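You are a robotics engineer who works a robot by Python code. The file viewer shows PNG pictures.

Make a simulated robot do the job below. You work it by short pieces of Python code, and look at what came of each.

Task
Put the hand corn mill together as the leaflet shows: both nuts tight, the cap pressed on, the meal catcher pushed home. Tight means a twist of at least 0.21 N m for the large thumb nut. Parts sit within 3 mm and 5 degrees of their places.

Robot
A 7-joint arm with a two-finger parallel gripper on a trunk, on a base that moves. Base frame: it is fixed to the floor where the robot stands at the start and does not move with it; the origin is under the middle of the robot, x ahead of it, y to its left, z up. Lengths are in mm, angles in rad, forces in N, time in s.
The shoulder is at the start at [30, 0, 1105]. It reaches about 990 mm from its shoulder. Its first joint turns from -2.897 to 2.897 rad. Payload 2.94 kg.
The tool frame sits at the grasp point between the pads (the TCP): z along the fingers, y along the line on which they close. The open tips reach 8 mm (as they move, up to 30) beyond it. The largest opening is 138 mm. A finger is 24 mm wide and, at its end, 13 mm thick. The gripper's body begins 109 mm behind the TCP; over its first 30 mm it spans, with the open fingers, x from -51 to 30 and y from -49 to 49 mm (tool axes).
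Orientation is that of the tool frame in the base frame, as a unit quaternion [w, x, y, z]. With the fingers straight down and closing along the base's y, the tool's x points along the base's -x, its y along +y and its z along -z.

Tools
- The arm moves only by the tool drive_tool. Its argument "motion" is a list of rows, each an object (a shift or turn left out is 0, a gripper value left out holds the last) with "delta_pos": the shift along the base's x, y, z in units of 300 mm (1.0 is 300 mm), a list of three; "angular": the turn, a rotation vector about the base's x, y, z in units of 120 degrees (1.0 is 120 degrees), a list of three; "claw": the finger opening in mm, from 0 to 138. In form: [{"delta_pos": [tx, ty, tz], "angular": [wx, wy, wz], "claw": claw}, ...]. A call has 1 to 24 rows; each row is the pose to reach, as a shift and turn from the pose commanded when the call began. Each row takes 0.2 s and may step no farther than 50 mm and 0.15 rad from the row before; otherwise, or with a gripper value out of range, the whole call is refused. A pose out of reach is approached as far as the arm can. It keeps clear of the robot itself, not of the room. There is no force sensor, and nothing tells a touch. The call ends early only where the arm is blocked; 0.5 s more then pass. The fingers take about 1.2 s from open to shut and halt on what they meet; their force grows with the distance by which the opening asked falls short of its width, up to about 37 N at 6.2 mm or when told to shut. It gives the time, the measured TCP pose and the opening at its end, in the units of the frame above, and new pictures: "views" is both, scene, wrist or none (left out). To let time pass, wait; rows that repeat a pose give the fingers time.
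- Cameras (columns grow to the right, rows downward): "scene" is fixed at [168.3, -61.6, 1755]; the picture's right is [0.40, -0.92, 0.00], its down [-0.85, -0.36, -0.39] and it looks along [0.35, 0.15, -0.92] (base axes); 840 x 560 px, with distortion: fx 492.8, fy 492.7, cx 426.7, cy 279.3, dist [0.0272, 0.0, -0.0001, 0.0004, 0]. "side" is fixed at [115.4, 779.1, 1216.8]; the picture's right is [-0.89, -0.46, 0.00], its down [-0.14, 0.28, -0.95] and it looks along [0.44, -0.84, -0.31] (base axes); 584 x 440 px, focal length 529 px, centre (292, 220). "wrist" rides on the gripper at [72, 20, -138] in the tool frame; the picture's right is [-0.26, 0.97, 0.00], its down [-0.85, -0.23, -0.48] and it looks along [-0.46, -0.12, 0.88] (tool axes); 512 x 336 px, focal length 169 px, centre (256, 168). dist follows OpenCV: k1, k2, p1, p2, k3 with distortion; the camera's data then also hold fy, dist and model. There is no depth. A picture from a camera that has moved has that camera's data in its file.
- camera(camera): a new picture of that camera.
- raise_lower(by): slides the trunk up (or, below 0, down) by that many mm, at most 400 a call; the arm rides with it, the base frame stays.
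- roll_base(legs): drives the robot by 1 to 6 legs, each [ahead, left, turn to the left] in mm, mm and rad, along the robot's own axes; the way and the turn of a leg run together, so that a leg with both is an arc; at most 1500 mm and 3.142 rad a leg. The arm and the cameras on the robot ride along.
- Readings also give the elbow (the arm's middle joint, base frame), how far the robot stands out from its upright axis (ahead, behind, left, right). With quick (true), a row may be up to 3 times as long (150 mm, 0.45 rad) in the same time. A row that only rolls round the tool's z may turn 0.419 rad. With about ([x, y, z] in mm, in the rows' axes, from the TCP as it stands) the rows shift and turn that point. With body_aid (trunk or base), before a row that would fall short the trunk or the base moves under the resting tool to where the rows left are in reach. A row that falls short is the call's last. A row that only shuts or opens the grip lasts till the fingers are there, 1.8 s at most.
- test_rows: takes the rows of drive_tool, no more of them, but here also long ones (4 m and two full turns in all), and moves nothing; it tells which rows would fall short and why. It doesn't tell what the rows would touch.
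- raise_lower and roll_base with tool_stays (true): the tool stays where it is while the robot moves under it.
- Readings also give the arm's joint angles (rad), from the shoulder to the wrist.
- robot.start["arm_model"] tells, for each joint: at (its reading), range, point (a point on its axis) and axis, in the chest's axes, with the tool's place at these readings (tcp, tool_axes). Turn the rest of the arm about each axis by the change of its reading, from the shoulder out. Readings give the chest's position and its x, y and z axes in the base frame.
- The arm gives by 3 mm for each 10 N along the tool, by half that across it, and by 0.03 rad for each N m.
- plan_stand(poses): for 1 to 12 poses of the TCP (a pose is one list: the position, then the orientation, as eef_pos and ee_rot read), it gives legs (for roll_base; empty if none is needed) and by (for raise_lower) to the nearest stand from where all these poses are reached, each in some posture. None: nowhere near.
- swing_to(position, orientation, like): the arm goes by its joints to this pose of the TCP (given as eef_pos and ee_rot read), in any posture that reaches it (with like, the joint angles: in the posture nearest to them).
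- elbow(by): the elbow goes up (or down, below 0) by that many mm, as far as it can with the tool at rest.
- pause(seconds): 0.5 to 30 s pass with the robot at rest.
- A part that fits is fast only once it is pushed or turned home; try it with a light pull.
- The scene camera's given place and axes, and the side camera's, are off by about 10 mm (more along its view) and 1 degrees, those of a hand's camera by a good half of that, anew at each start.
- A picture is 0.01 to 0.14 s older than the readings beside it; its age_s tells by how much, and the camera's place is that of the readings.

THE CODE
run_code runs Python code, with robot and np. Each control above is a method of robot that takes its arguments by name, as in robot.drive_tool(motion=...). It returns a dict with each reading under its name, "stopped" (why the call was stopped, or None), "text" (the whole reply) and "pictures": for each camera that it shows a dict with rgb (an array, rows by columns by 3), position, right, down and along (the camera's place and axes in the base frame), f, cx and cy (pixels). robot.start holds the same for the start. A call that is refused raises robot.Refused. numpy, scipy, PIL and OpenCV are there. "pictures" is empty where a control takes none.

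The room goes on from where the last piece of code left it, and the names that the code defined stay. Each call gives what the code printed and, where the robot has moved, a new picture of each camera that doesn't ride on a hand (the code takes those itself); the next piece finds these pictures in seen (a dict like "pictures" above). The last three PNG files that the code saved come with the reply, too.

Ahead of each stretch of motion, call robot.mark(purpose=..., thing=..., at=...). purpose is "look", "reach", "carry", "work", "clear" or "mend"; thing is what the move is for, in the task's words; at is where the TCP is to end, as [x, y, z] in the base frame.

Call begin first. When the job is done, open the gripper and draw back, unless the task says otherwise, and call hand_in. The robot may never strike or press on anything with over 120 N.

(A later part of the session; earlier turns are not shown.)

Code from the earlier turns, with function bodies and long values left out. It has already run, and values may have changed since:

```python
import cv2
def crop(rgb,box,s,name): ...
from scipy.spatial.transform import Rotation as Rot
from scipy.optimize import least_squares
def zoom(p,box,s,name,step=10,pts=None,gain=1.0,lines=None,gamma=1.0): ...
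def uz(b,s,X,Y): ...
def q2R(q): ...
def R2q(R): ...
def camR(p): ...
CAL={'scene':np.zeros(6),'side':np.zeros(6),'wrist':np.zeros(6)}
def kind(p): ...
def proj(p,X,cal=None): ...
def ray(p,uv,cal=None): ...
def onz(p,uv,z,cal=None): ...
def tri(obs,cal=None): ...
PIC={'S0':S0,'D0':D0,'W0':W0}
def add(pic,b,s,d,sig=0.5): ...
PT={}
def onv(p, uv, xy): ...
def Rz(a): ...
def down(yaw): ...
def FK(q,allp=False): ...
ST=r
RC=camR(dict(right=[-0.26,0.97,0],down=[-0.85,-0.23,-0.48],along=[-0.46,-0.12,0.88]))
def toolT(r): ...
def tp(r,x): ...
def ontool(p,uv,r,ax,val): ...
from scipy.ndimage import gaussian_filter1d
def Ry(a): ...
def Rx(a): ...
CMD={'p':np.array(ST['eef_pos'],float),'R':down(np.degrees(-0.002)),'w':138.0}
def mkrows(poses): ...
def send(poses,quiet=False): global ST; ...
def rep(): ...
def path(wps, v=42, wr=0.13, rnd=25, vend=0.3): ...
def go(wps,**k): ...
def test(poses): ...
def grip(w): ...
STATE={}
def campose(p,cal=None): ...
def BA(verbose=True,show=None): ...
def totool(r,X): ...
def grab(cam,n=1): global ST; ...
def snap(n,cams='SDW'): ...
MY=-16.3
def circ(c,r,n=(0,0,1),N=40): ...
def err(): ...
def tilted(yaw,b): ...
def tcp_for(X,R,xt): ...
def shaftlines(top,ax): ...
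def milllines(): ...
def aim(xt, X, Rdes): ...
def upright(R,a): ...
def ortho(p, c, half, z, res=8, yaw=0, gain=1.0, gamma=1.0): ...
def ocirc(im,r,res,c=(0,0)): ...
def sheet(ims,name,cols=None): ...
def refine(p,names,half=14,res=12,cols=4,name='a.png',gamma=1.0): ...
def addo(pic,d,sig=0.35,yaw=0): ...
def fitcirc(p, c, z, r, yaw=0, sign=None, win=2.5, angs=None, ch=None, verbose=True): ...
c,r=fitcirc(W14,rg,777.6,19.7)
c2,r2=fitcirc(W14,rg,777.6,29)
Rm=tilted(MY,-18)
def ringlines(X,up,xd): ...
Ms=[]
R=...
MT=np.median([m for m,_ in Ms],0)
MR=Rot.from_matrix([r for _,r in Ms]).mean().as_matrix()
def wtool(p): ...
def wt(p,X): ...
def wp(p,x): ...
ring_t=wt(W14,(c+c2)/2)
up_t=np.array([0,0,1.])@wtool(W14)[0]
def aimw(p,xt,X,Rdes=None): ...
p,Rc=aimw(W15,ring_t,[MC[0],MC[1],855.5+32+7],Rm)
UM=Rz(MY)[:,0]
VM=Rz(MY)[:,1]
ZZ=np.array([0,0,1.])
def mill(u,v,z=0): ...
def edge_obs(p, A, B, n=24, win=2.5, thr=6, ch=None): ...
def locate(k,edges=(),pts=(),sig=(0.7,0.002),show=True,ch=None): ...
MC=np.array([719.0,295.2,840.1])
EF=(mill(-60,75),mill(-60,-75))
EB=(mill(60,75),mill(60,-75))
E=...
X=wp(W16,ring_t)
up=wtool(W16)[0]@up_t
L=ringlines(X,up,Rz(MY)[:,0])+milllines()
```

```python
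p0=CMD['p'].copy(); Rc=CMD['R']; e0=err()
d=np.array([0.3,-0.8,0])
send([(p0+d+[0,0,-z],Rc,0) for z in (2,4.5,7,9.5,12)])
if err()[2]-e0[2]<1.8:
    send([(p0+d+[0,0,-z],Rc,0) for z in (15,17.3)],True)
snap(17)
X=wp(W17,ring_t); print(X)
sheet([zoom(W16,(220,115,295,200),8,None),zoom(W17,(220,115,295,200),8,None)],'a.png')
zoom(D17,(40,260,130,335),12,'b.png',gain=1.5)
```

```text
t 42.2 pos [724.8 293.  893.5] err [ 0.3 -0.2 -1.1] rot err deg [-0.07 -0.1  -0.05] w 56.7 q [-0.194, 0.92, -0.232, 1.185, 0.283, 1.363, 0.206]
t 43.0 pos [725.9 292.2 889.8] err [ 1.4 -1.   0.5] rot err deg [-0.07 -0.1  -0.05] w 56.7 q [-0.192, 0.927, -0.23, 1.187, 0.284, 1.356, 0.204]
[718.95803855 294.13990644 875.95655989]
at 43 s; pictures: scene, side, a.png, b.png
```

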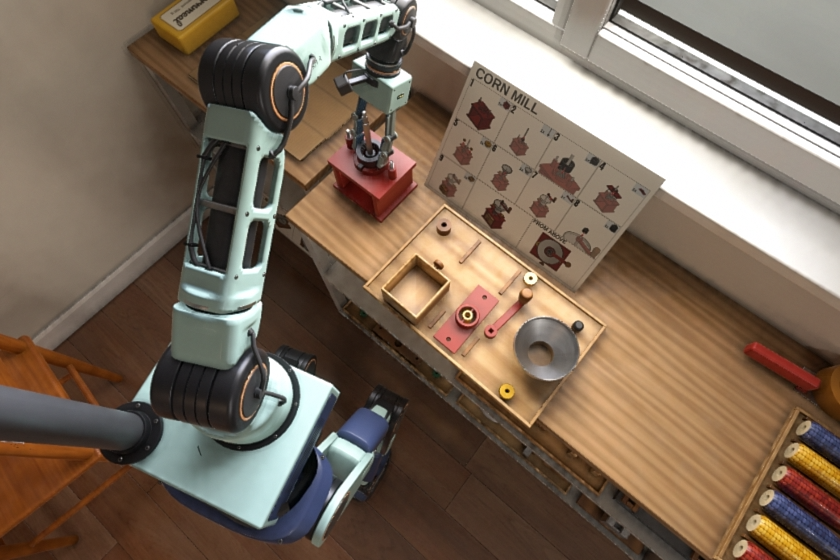

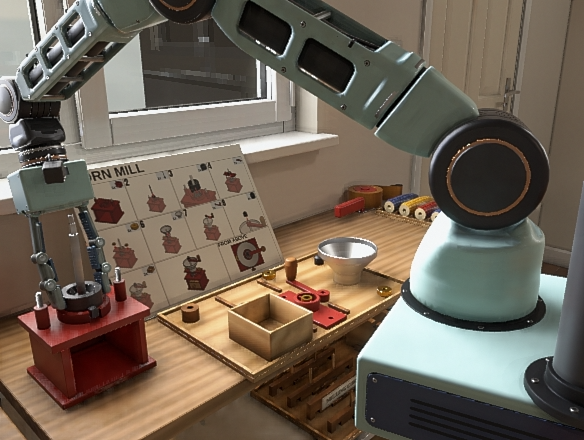

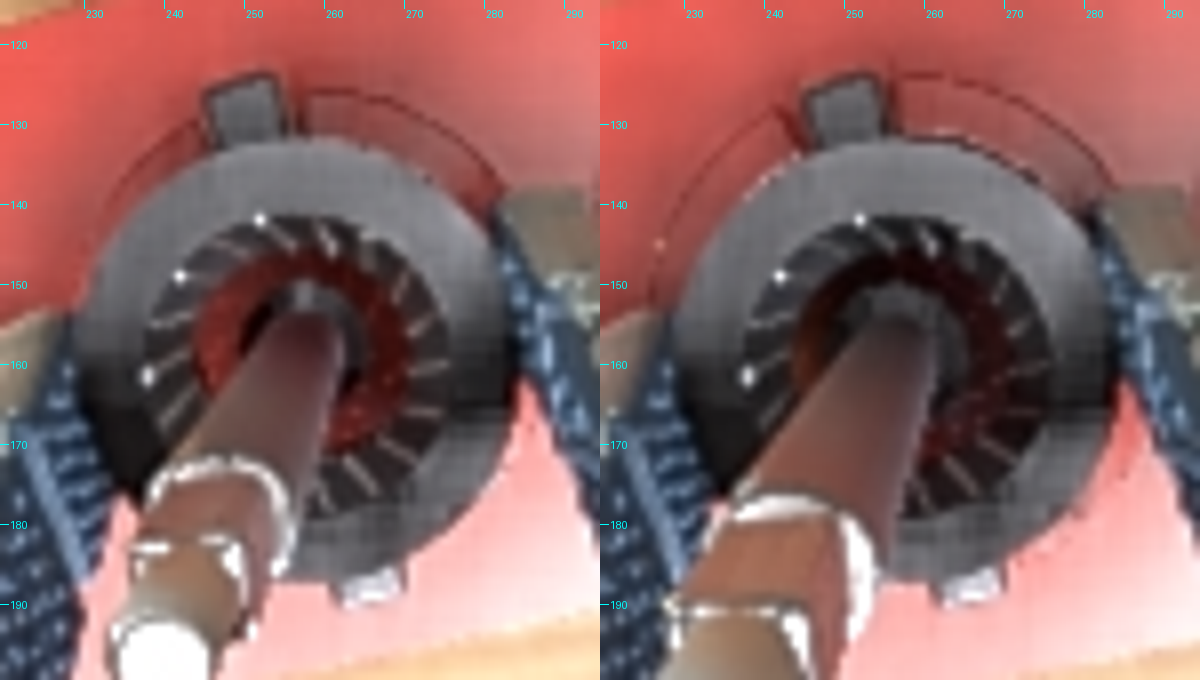

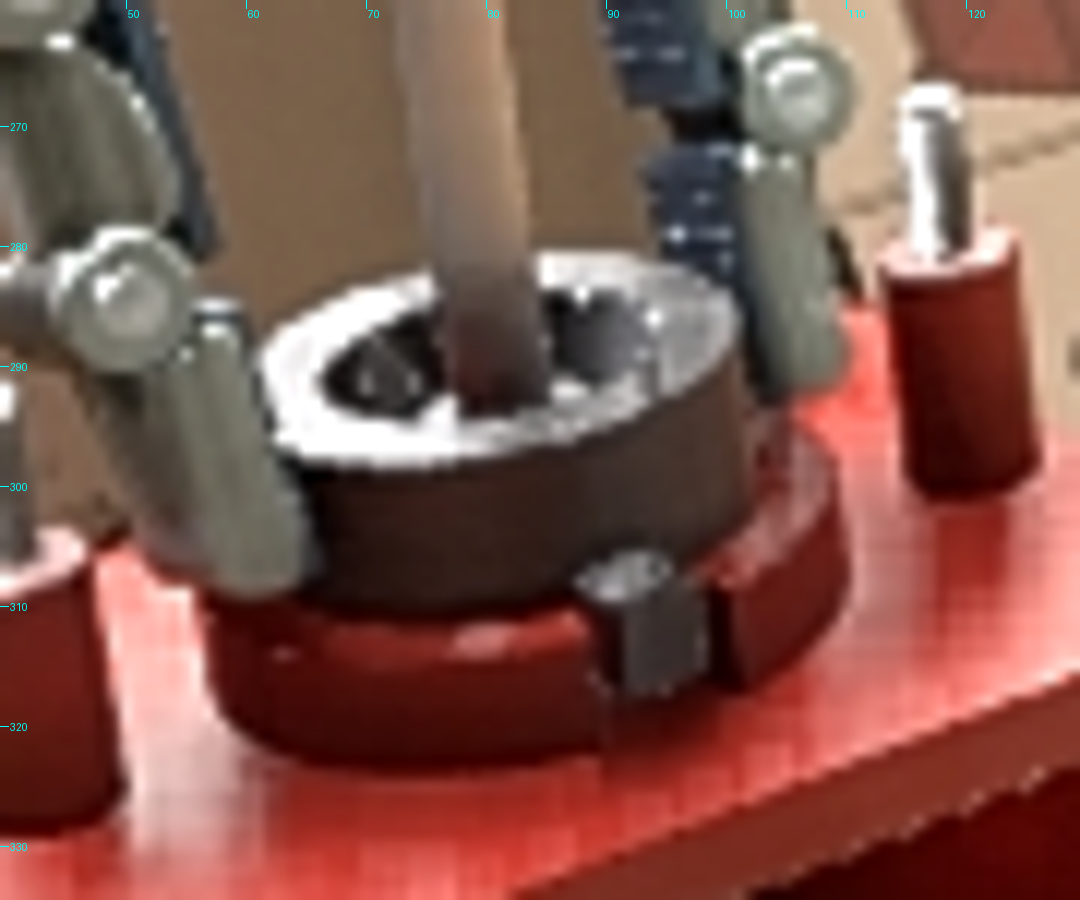

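```python
Rc=CMD['R']; p0=CMD['p'].copy()
robot.mark(purpose="clear",thing="ring burr",at=(p0+[0,0,60]-85*UM).tolist())
send([(p0,Rc,62)],True)
bc=(PT['brB']+PT['brF'])/2; a=PT['brB']-PT['brF']; BY=np.degrees(np.arctan2(a[1],a[0])); print(bc,BY,PT['brC'])
Rb=down(BY+90)
pre=np.array([bc[0],bc[1],bc[2]+2.5+30+42])
ps=path([(p0+[0,0,50],Rc,62),(p0+[0,0,66]-85*UM,tilted(MY+3,-12),62),([pre[0]+12,pre[1]+30,900],down(BY+80),62),(pre,Rb,62)],v=36,wr=0.13,rnd=20); print(len(ps)); test(ps)
robot.mark(purpose="reach",thing="bridge",at=pre.tolist())
send(ps,True); snap(18)
refine(W18,['brB','brF','brC','crank0','brBR','brFR','brFL','nutA'],half=18,res=9)
zoom(W18,(0,0,512,336),2.5,'c.png',step=20)
X=np.array([MC[0],MC[1],871.5]); zoom(D18,(40,200,130,335),8,'b.png',gain=1.3,lines=[proj(D18,l) for l in [circ(X,29),circ(X,19.8),circ(mill(0,0,154.3),3.3)]])
```

```text
[501.67913007 -20.51588479 753.18579113] -17.172924876668883 [501.36386462 -20.41263718 773.87529911]
19
every row is in reach
t 47.9 pos [502.1 -22.6 828.3] err [ 0.4 -2.1  0.6] rot err deg [ 0.18  0.14 -0.07] w 62.2 q [0.597, 0.548, -0.073, 2.115, 0.082, 0.485, -2.0]
at 48 s; pictures: scene, side, a.png, c.png, b.png
```

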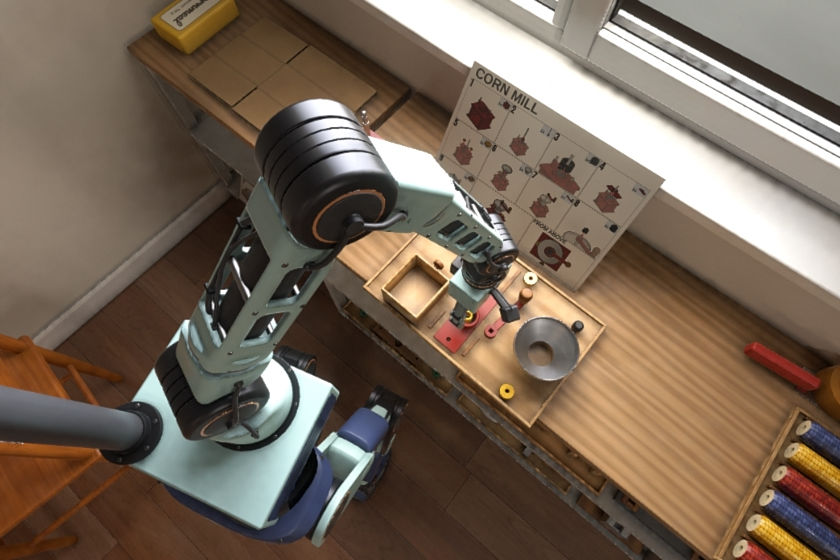

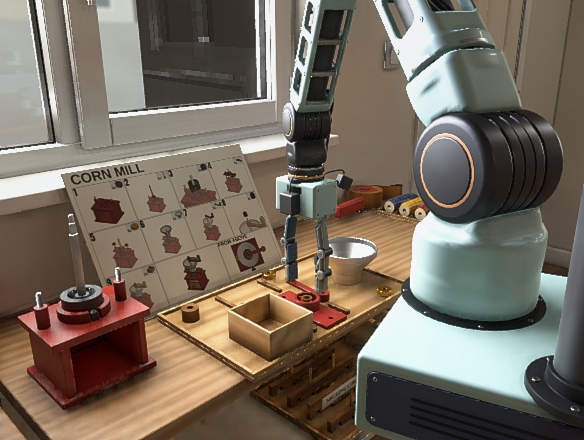

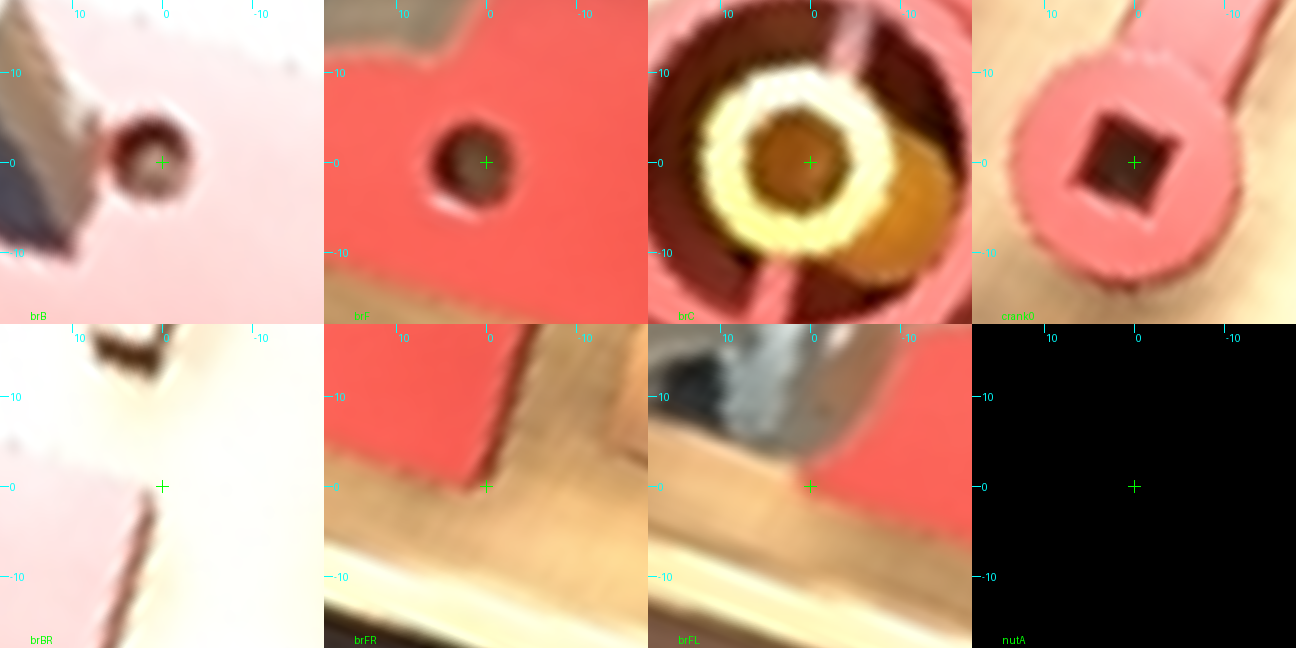

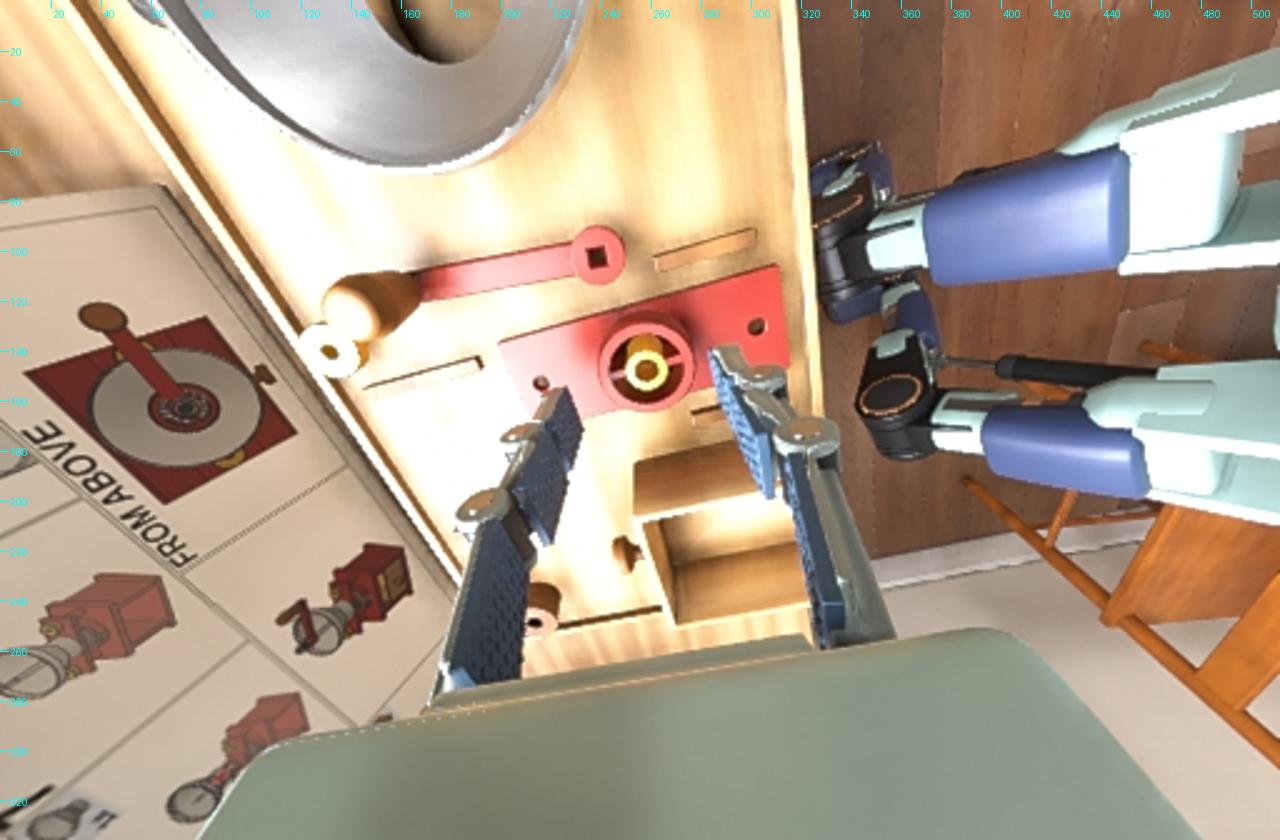

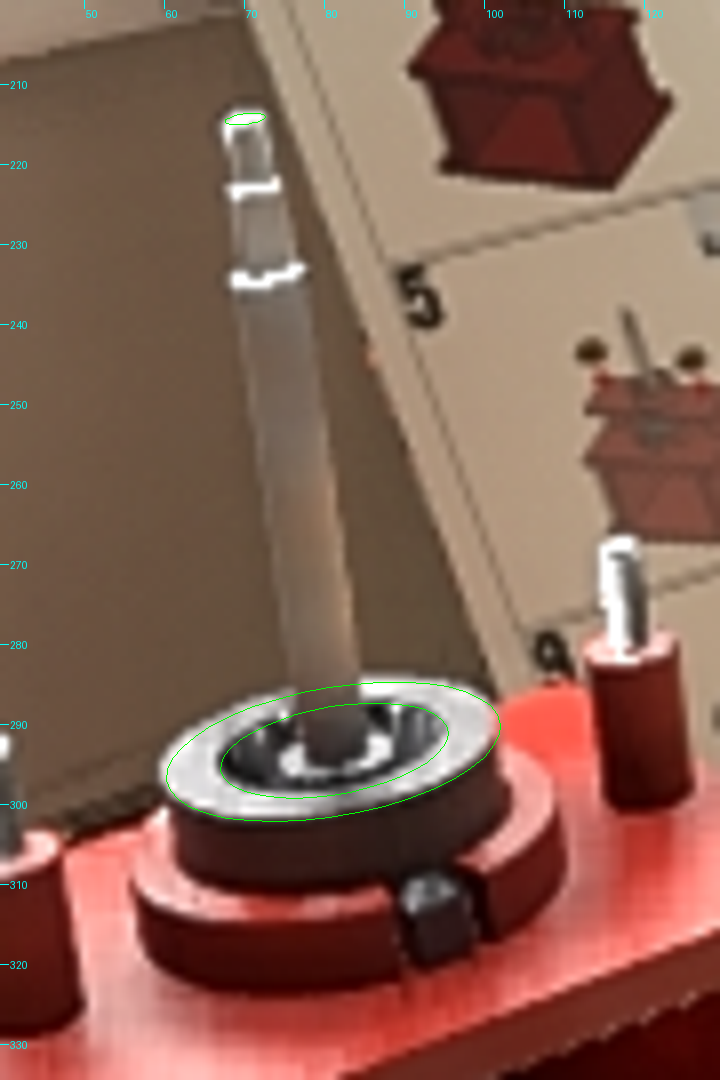

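```python
addo('W18',dict(brB=(0.4,1.3),brF=(-0.4,1.4),brC=(0.2,1.4),crank0=(-0.1,1.0),brFR=(-0.6,1.6)))
BA(show=['brB','brF','brC','crank0','bush','studL','studR','nutA','nutB'])
bc=(PT['brB']+PT['brF'])/2; a=PT['brB']-PT['brF']; BY=np.degrees(np.arctan2(a[1],a[0])); print(bc,BY)
_=fitcirc(W18,bc,PT['brC'][2],23,angs=np.arange(10,140,5)); _=fitcirc(W18,bc,PT['brC'][2],18)
Rb=down(BY+90)
p,Rc=aimw(W18,np.zeros(3),[bc[0],bc[1],bc[2]+2.5+30.5],Rb)
robot.mark(purpose="reach",thing="bridge",at=p.tolist())
send(path([(p,Rc,60)],v=20)+[(p,Rc,0)],True); snap(19)
zoom(W19,(160,90,360,230),6,'a.png'); zoom(D19,(270,255,360,335),10,'b.png')
```

```text
scene [-0.3 -4.1 24.8] [-0.72  0.57 -0.38]
side [ 1.6 -2.9 -3.8] [-0.09 -0.03  0.26]
wrist [-1.7 -1.5 -6.6] [-0.18  0.07  0.11]
W0 [ 0.1  0.  -0.1] [-0.01  0.12  0.01]
W1 [-0.2  0.4  0.1] [-0.18  0.05  0.04]
W2 [ 0.2  0.3 -0.1] [-0.04 -0.   -0.02]
W4 [-0.3 -0.1 -0.2] [ 0.06 -0.09 -0.04]
W5 [-0.1 -0.1 -0.1] [ 0.04 -0.03 -0.01]
W9 [-0.2 -0.2 -0. ] [ 0.06 -0.08 -0.02]
W6 [ 0.1 -0.2 -0. ] [0.04 0.01 0.02]
W7 [ 0.  -0.1 -0.1] [0.02 0.   0.  ]
W13 [0.8 0.3 0.3] [-0.1   0.08  0.05]
W18 [-0.2 -0.4  0.1] [ 0.06 -0.05 -0.02]
brB [559.1 -38.  753.5] [0.5 0.5 0.8] []
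brC [501.3 -20.1 774.3] [0.5 0.5 0.9] []
brF [444.   -2.4 753.6] [0.5 0.6 0.8] []
bush [719.  295.1 840.2] [0.6 0.6 0.9] []
crank0 [493.1 -75.9 761.8] [0.5 0.6 0.9] []
nutA [ 392.  -147.2  760.8] [0.7 0.8 1. ] []
nutB [ 636.  -112.6  760.7] [0.7 0.7 1. ] []
studL [735.7 352.6 893.6] [0.6 0.7 0.8] []
studR [702.1 237.6 893.5] [0.5 0.5 0.8] []
tFL [682.5 383.7 840.3] [0.6 0.7 0.9] [('S0', [-0.1, -0.8])]
f0R [('D0', [-1.3, -0.2])]
f1Pp [('W1', [-1.7, 0.6])]
f1Mm [('D1', [0.9, 0.0])]
[501.51418579 -20.18940793 753.52969334] -17.189774953950053
circle [501.79 -20.48] r 24.03 rms 0.26
circle [501.18 -20.17] r 18.69 rms 0.11
t 50.0 pos [500.2 -19.8 785.9] err [ 0.2 -0.1  0. ] rot err deg [ 0.03 -0.12  0.07] w 48.6 q [0.625, 0.648, -0.044, 2.124, 0.087, 0.365, -2.016]
at 50 s; pictures: scene, side, a.png, b.png
```

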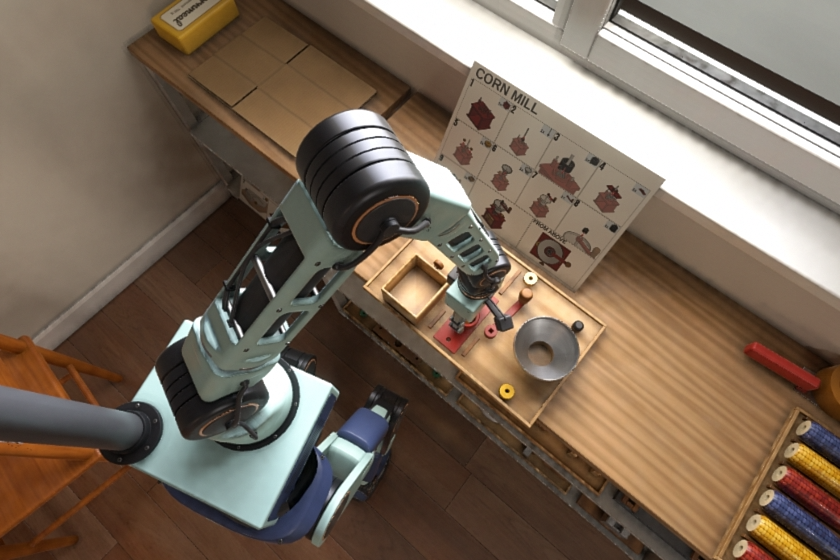

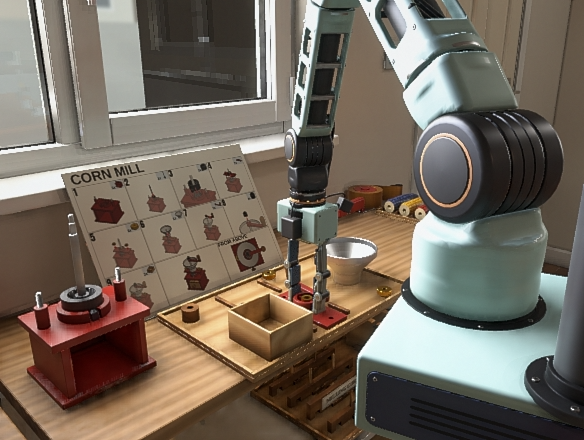

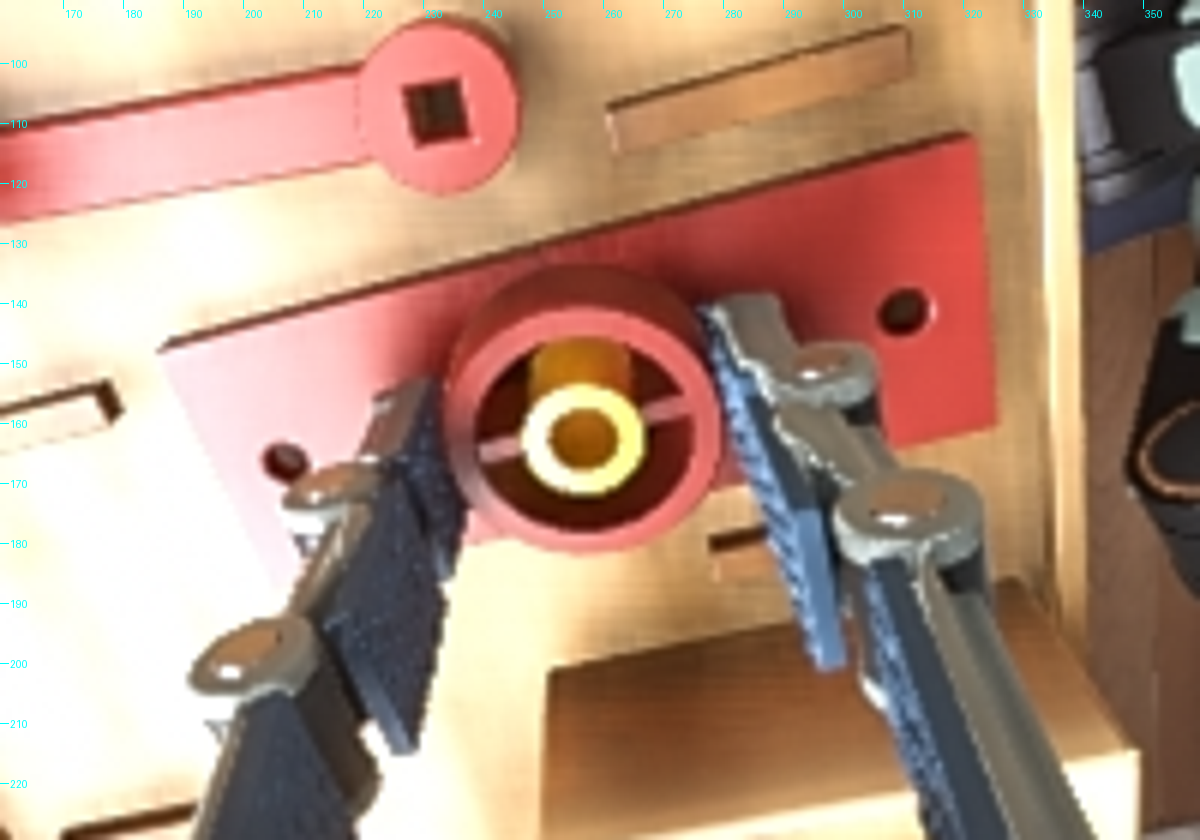

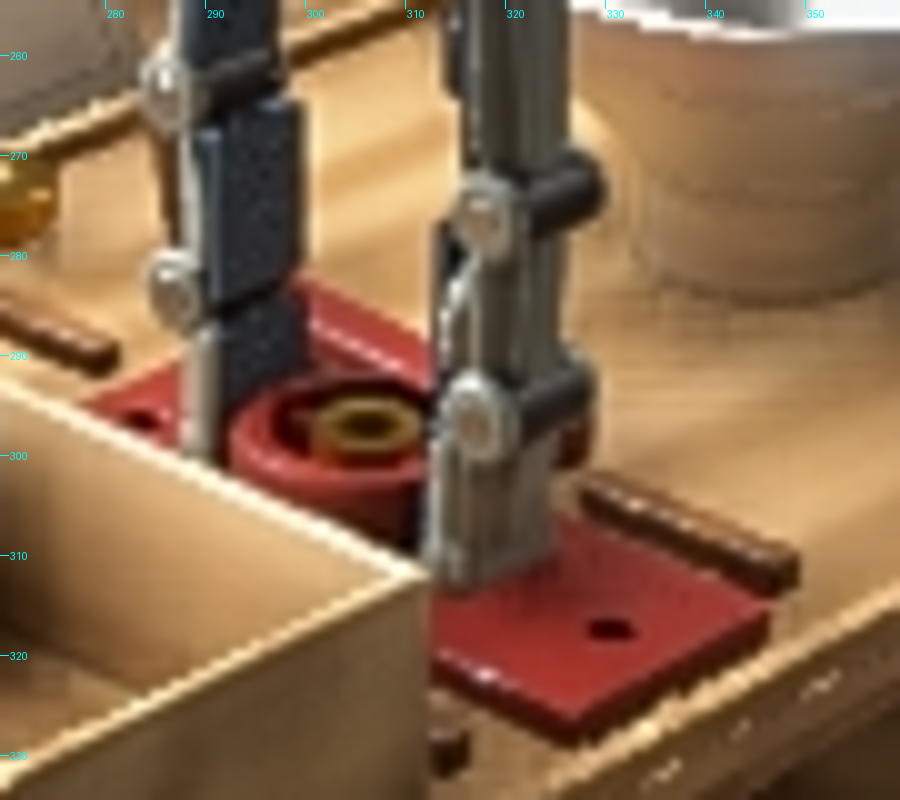

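```python
b=(160,90)
locate('W19',[],[(PT['crank0'],uz(b,6,437,111))])
hP,_=fitcirc(W19,onz(W19,uz(b,6,907,311),753.5),753.5,4.8,win=1.5); hM=onz(W19,uz(b,6,286,462),753.5)
cB,_=fitcirc(W19,onz(W19,uz(b,6,583,438),774.3),774.3,6.2,win=1.5); cB2,_=fitcirc(W19,cB,774.3,10.5,win=1.5)
print(hP,hM,np.linalg.norm(hP-hM),(hP+hM)/2,cB)
br_t=dict(P=wt(W19,hP),M=wt(W19,hM),C=wt(W19,(cB+cB2)/2)); up_t=ZZ@wtool(W19)[0]; print(br_t,up_t)
stop=tri([(W16,uz((170,70),6,421,766)),(D18,uz((40,200),8,244,121))]); print('shaft top',stop)
Rm=down(MY)
c_t=(br_t['P']+br_t['M'])/2
hov=tcp_for([MC[0],MC[1],1012],Rm,c_t); p0=CMD['p'].copy()
robot.mark(purpose="carry",thing="bridge",at=hov.tolist())
ps=path([(p0+[0,0,85],None,0),([590,110,1020],down(35),0),([hov[0]-40,hov[1]-50,hov[2]+6],down(-5),0),(hov,Rm,0)],v=30,wr=0.12,rnd=30)
ps=[(p0+[0,0,3],CMD['R'],0)]+ps
print(len(ps)); test(ps)
send(ps,True); snap(20)
zoom(W20,(160,70,360,230),6,'a.png'); zoom(D20,(0,150,130,250),9,'b.png')
```

```text
W19 pose fix [-0.26  0.23  0.04] [-0.02 -0.02 -0.01] n 0 med res px  [-0.04  0.04]
circle [443.96  -2.08] r 4.53 rms 0.09
circle [500.94 -20.1 ] r 5.97 rms 0.09
circle [501.13 -20.04] r 10.41 rms 0.1
[443.96116389  -2.07732083 753.5       ] [558.45684574 -37.83406075 753.5       ] 119.94917928952823 [501.20900481 -19.95569079 753.5       ] [500.93655151 -20.10085469 774.3       ]
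{'P': array([ 0.63023227, 60.03554047, 31.29680051]), 'M': array([  1.38255041, -59.90882037,  32.06487174]), 'C': array([ 1.08119906,  0.06272866, 10.87990782])} [-0.00422894 -0.0064299  -0.99997039]
shaft top [719.14470445 295.46828904 994.11978597]
21
every row is in reach
t 55.2 pos [ 719.7  295.6 1045.5] err [-0.2  0.7  1.8] rot err deg [-0.02 -0.11  0.2 ] w 48.6 q [-0.243, 0.499, -0.175, 1.424, 0.087, 1.222, 0.339]
at 55 s; pictures: scene, side, a.png, b.png
```

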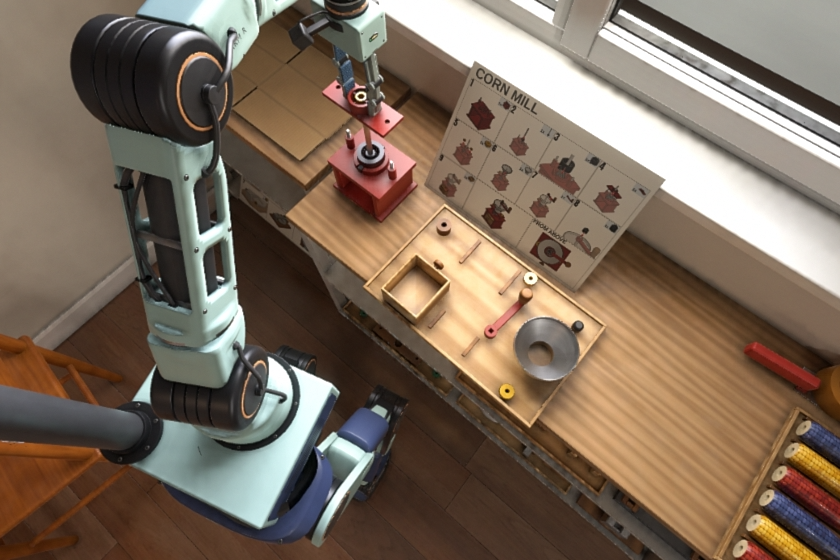

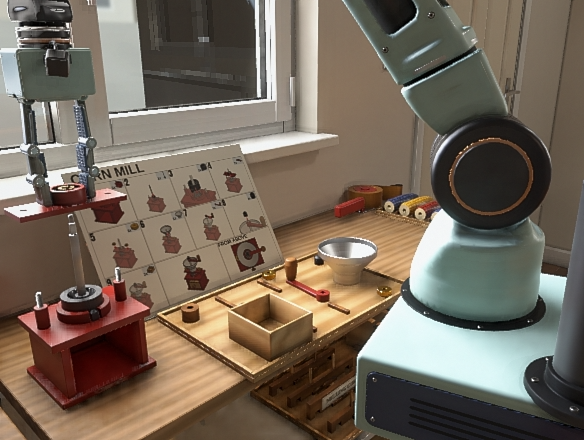

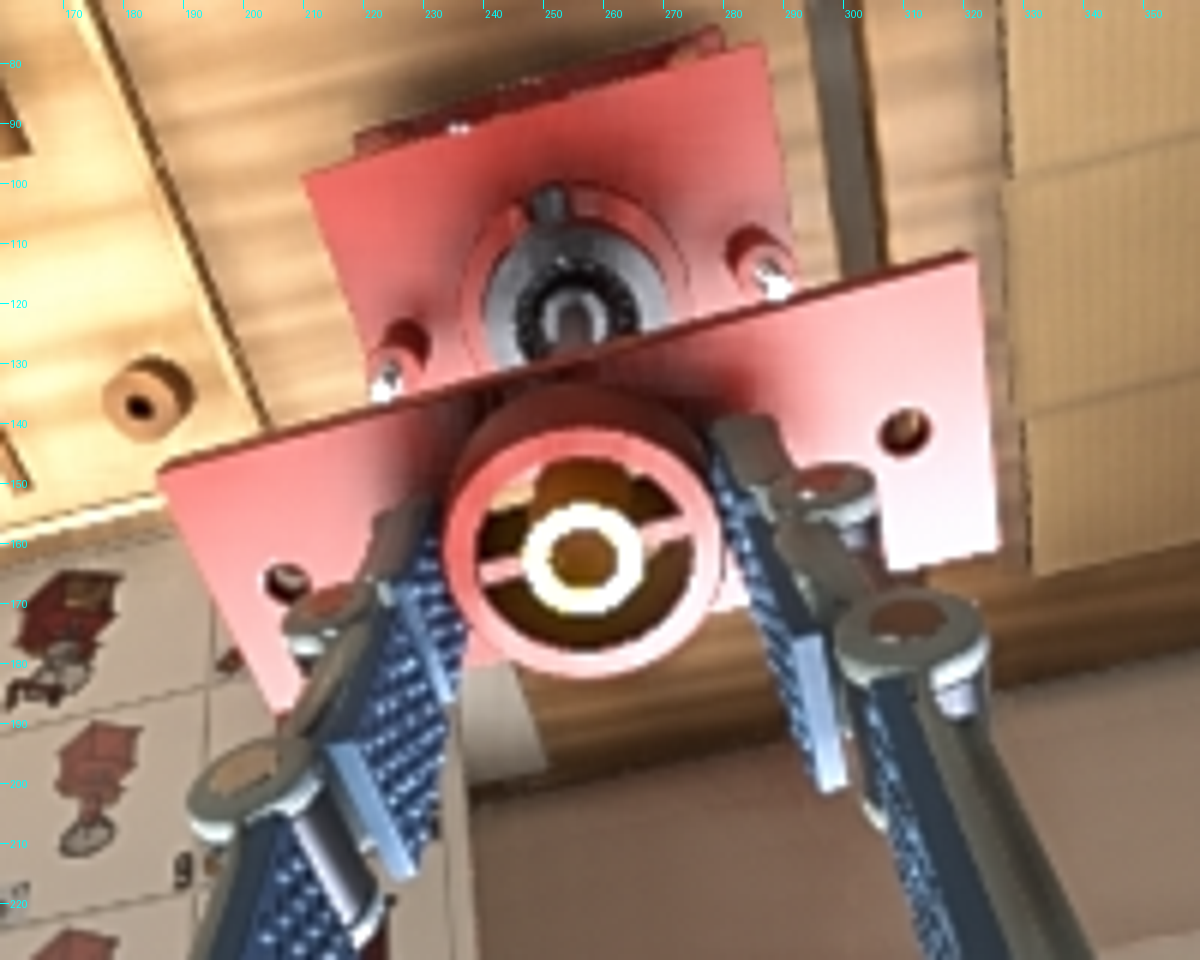

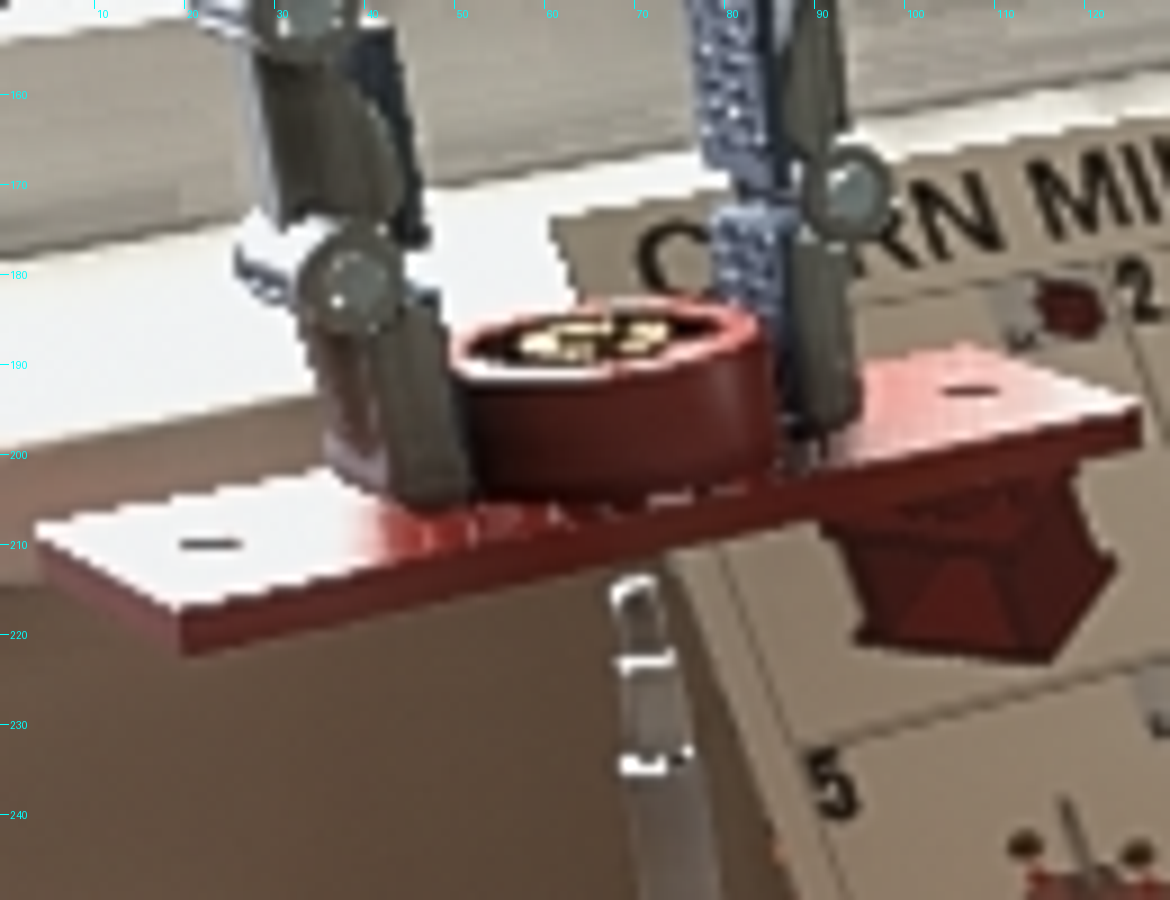

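```python
print('raw',wp(W20,c_t), tp(ST,c_t))
b=(160,70)
E=locate('W20',[(mill(-60,75),mill(-60,-75)),(mill(-60,75),mill(-10,75)),(mill(-60,-75),mill(-15,-75))][1:],[(mill(0,60,53.3),uz(b,6,776,287)),(mill(0,-60,53.3),uz(b,6,385,389)),(PT['holder'],uz(b,6,140,406)),(mill(-60,75),uz(b,6,766,42)),(mill(-60,-75),uz(b,6,303,177))],ch=(1,-1.3,0))
for k in br_t: print(k,wp(W20,br_t[k]))
print('centre',wp(W20,c_t),'studs',mill(0,60),mill(0,-60))
def bridgelines(p):
    P,M,C=[wp(p,br_t[k]) for k in 'PMC']; v=(P-M)/np.linalg.norm(P-M); up=wtool(p)[0]@up_t; u=np.cross(v,up); c=(P+M)/2
    return [circ(P,4.7,up),circ(M,4.7,up),circ(C,6.2,up),circ(C,24.5,up),np.array([c+a*28*u+b*75*v for a,b in[(1,1),(1,-1),(-1,-1),(-1,1),(1,1)]])]
L=bridgelines(W20)+[circ(stop,3.3)]
zoom(D20,(0,150,130,250),9,'b.png',lines=[proj(D20,l) for l in L]); zoom(S20,(315,70,410,145),12,'c.png',lines=[proj(S20,l) for l in L])
zoom(W20,(160,70,360,230),6,'a.png',lines=[proj(W20,l) for l in L+milllines()])
```

```text
raw [ 719.93783356  295.98923268 1013.02656794] [ 718.81338849  295.93105742 1013.81725176]
W20 pose fix [-0.24 -0.19 -0.38] [ 0.04 -0.02 -0.06] n 48 med res px 0.09 [ 0.64  0.01 -0.48  0.6   0.02  0.41 -0.19 -0.49 -0.46 -0.1 ]
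P [ 736.19528941  353.51024358 1013.63206516]
M [ 702.54123825  238.38205571 1012.78896944]
C [ 719.26543922  295.96150627 1034.01132032]
centre [ 719.36826383  295.94614964 1013.2105173 ] studs [735.84000254 352.78831752 840.1       ] [702.15999746 237.61168248 840.1       ]
at 55 s; pictures: b.png, c.png, a.png
```

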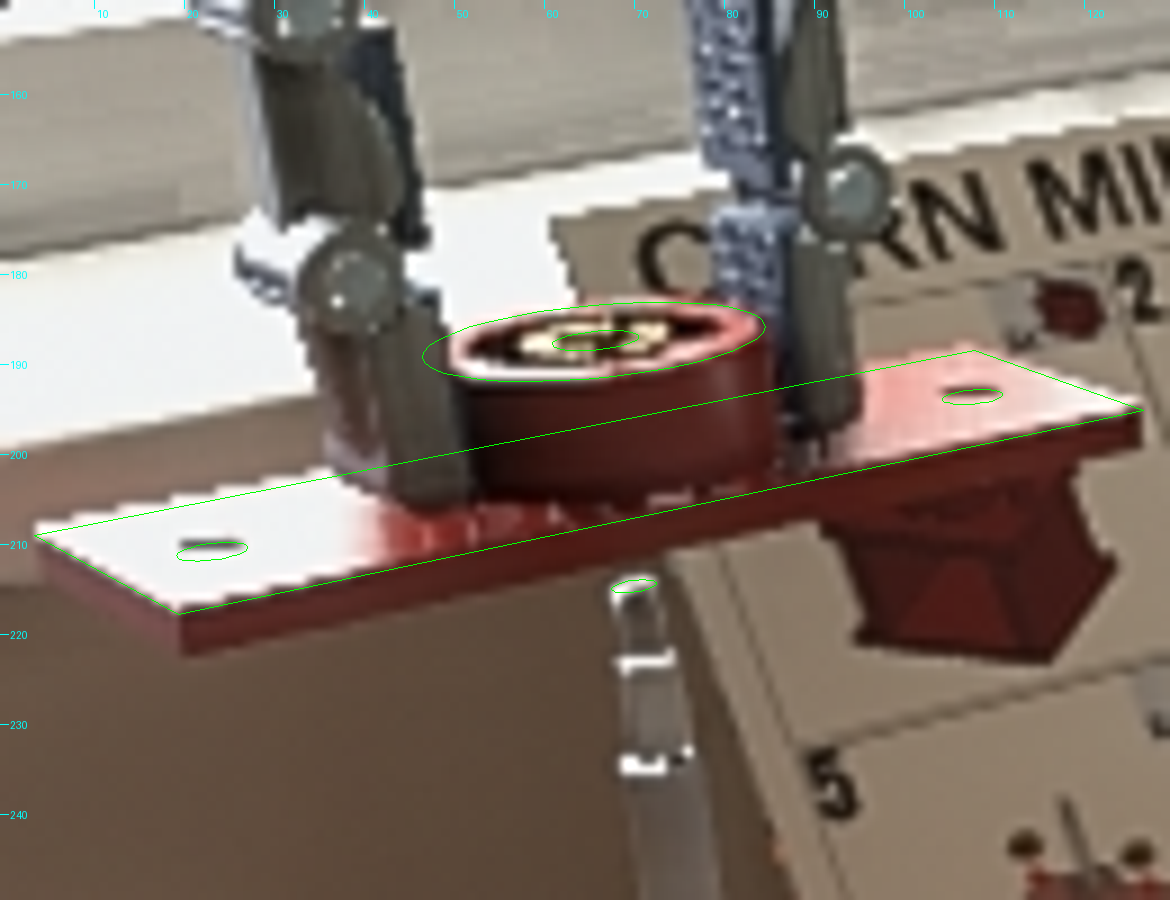

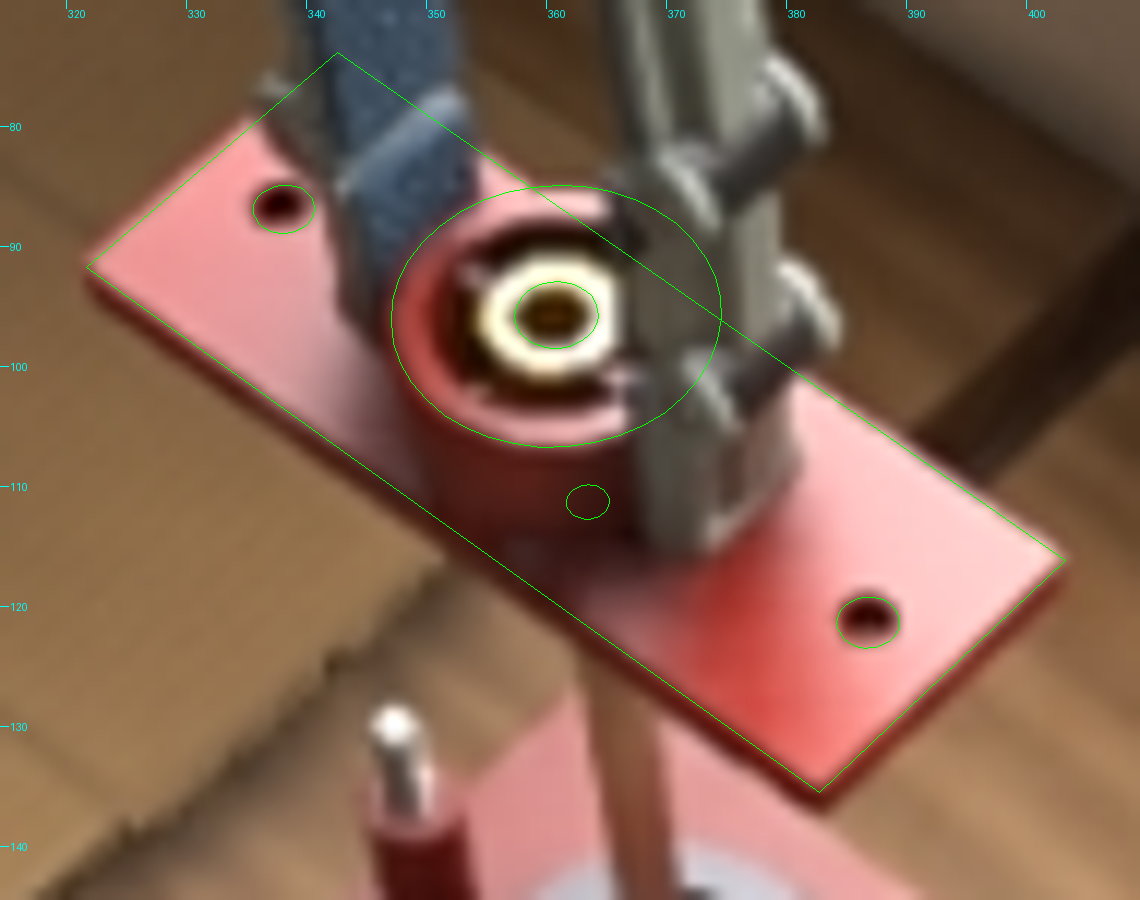

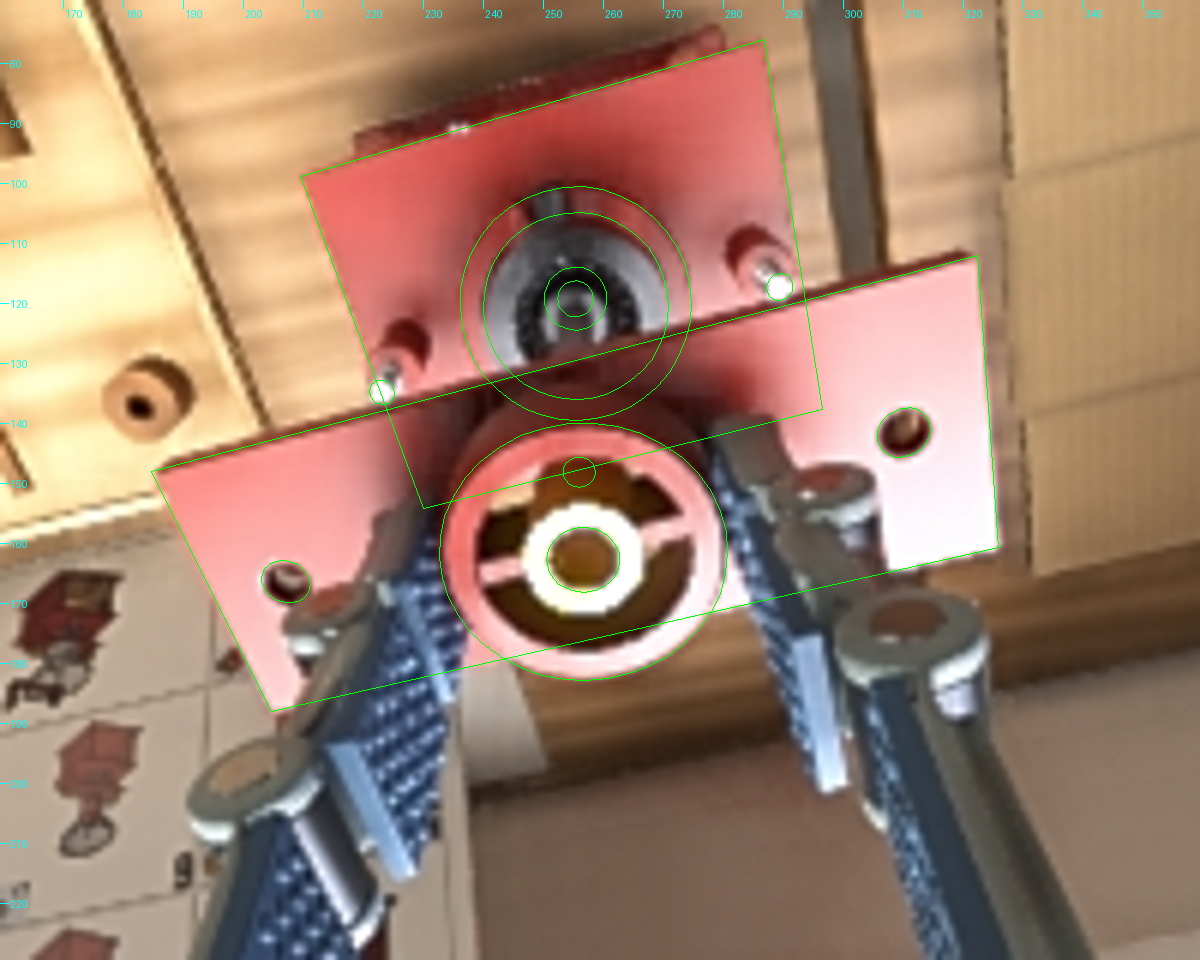

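```python
Rd=upright(wtool(W20)[0],up_t)
p,Rc=aimw(W20,c_t,[719.1,295.4,1013.2],Rd)
robot.mark(purpose="carry",thing="bridge",at=(p-[0,0,135]).tolist())
e0=err()[2]
def dn(zs,p,Rc,w=0): return send([(p-[0,0,z],Rc,w) for z in zs])
dn([3,9,16,22,27,31],p,Rc)
ok=err()[2]<3.2
if ok:
    dn([36,41,45,49],p,Rc); ok=err()[2]<3.2
if ok:
    dn([56,68,82,95,104,108],p,Rc)
snap(21)
print(wp(W21,c_t))
zoom(W21,(160,70,360,230),6,'a.png'); zoom(D21,(0,200,170,340),7,'b.png')
```

```text
t 56.8 pos [ 720.7  294.2 1013.3] err [ 1.  -0.4  0.6] rot err deg [-0.07 -0.23  0.2 ] w 48.6 q [-0.246, 0.525, -0.173, 1.478, 0.086, 1.14, 0.34]
t 58.1 pos [720.1 294.8 997.5] err [0.4 0.2 2.8] rot err deg [-0.07 -0.23  0.2 ] w 48.6 q [-0.246, 0.543, -0.169, 1.504, 0.087, 1.098, 0.339]
t 59.6 pos [719.2 295.4 937.8] err [-0.5  0.8  2.1] rot err deg [-0.07 -0.23  0.2 ] w 48.6 q [-0.239, 0.614, -0.159, 1.567, 0.099, 0.963, 0.332]
t 59.6 pos [719.2 295.4 937.8] err [-0.5  0.8  2.1] rot err deg [-0.07 -0.23  0.2 ] w 48.6 q [-0.239, 0.614, -0.159, 1.567, 0.099, 0.963, 0.332]
[720.32520974 295.97139827 904.86324963]
at 60 s; pictures: scene, side, a.png, b.png
```

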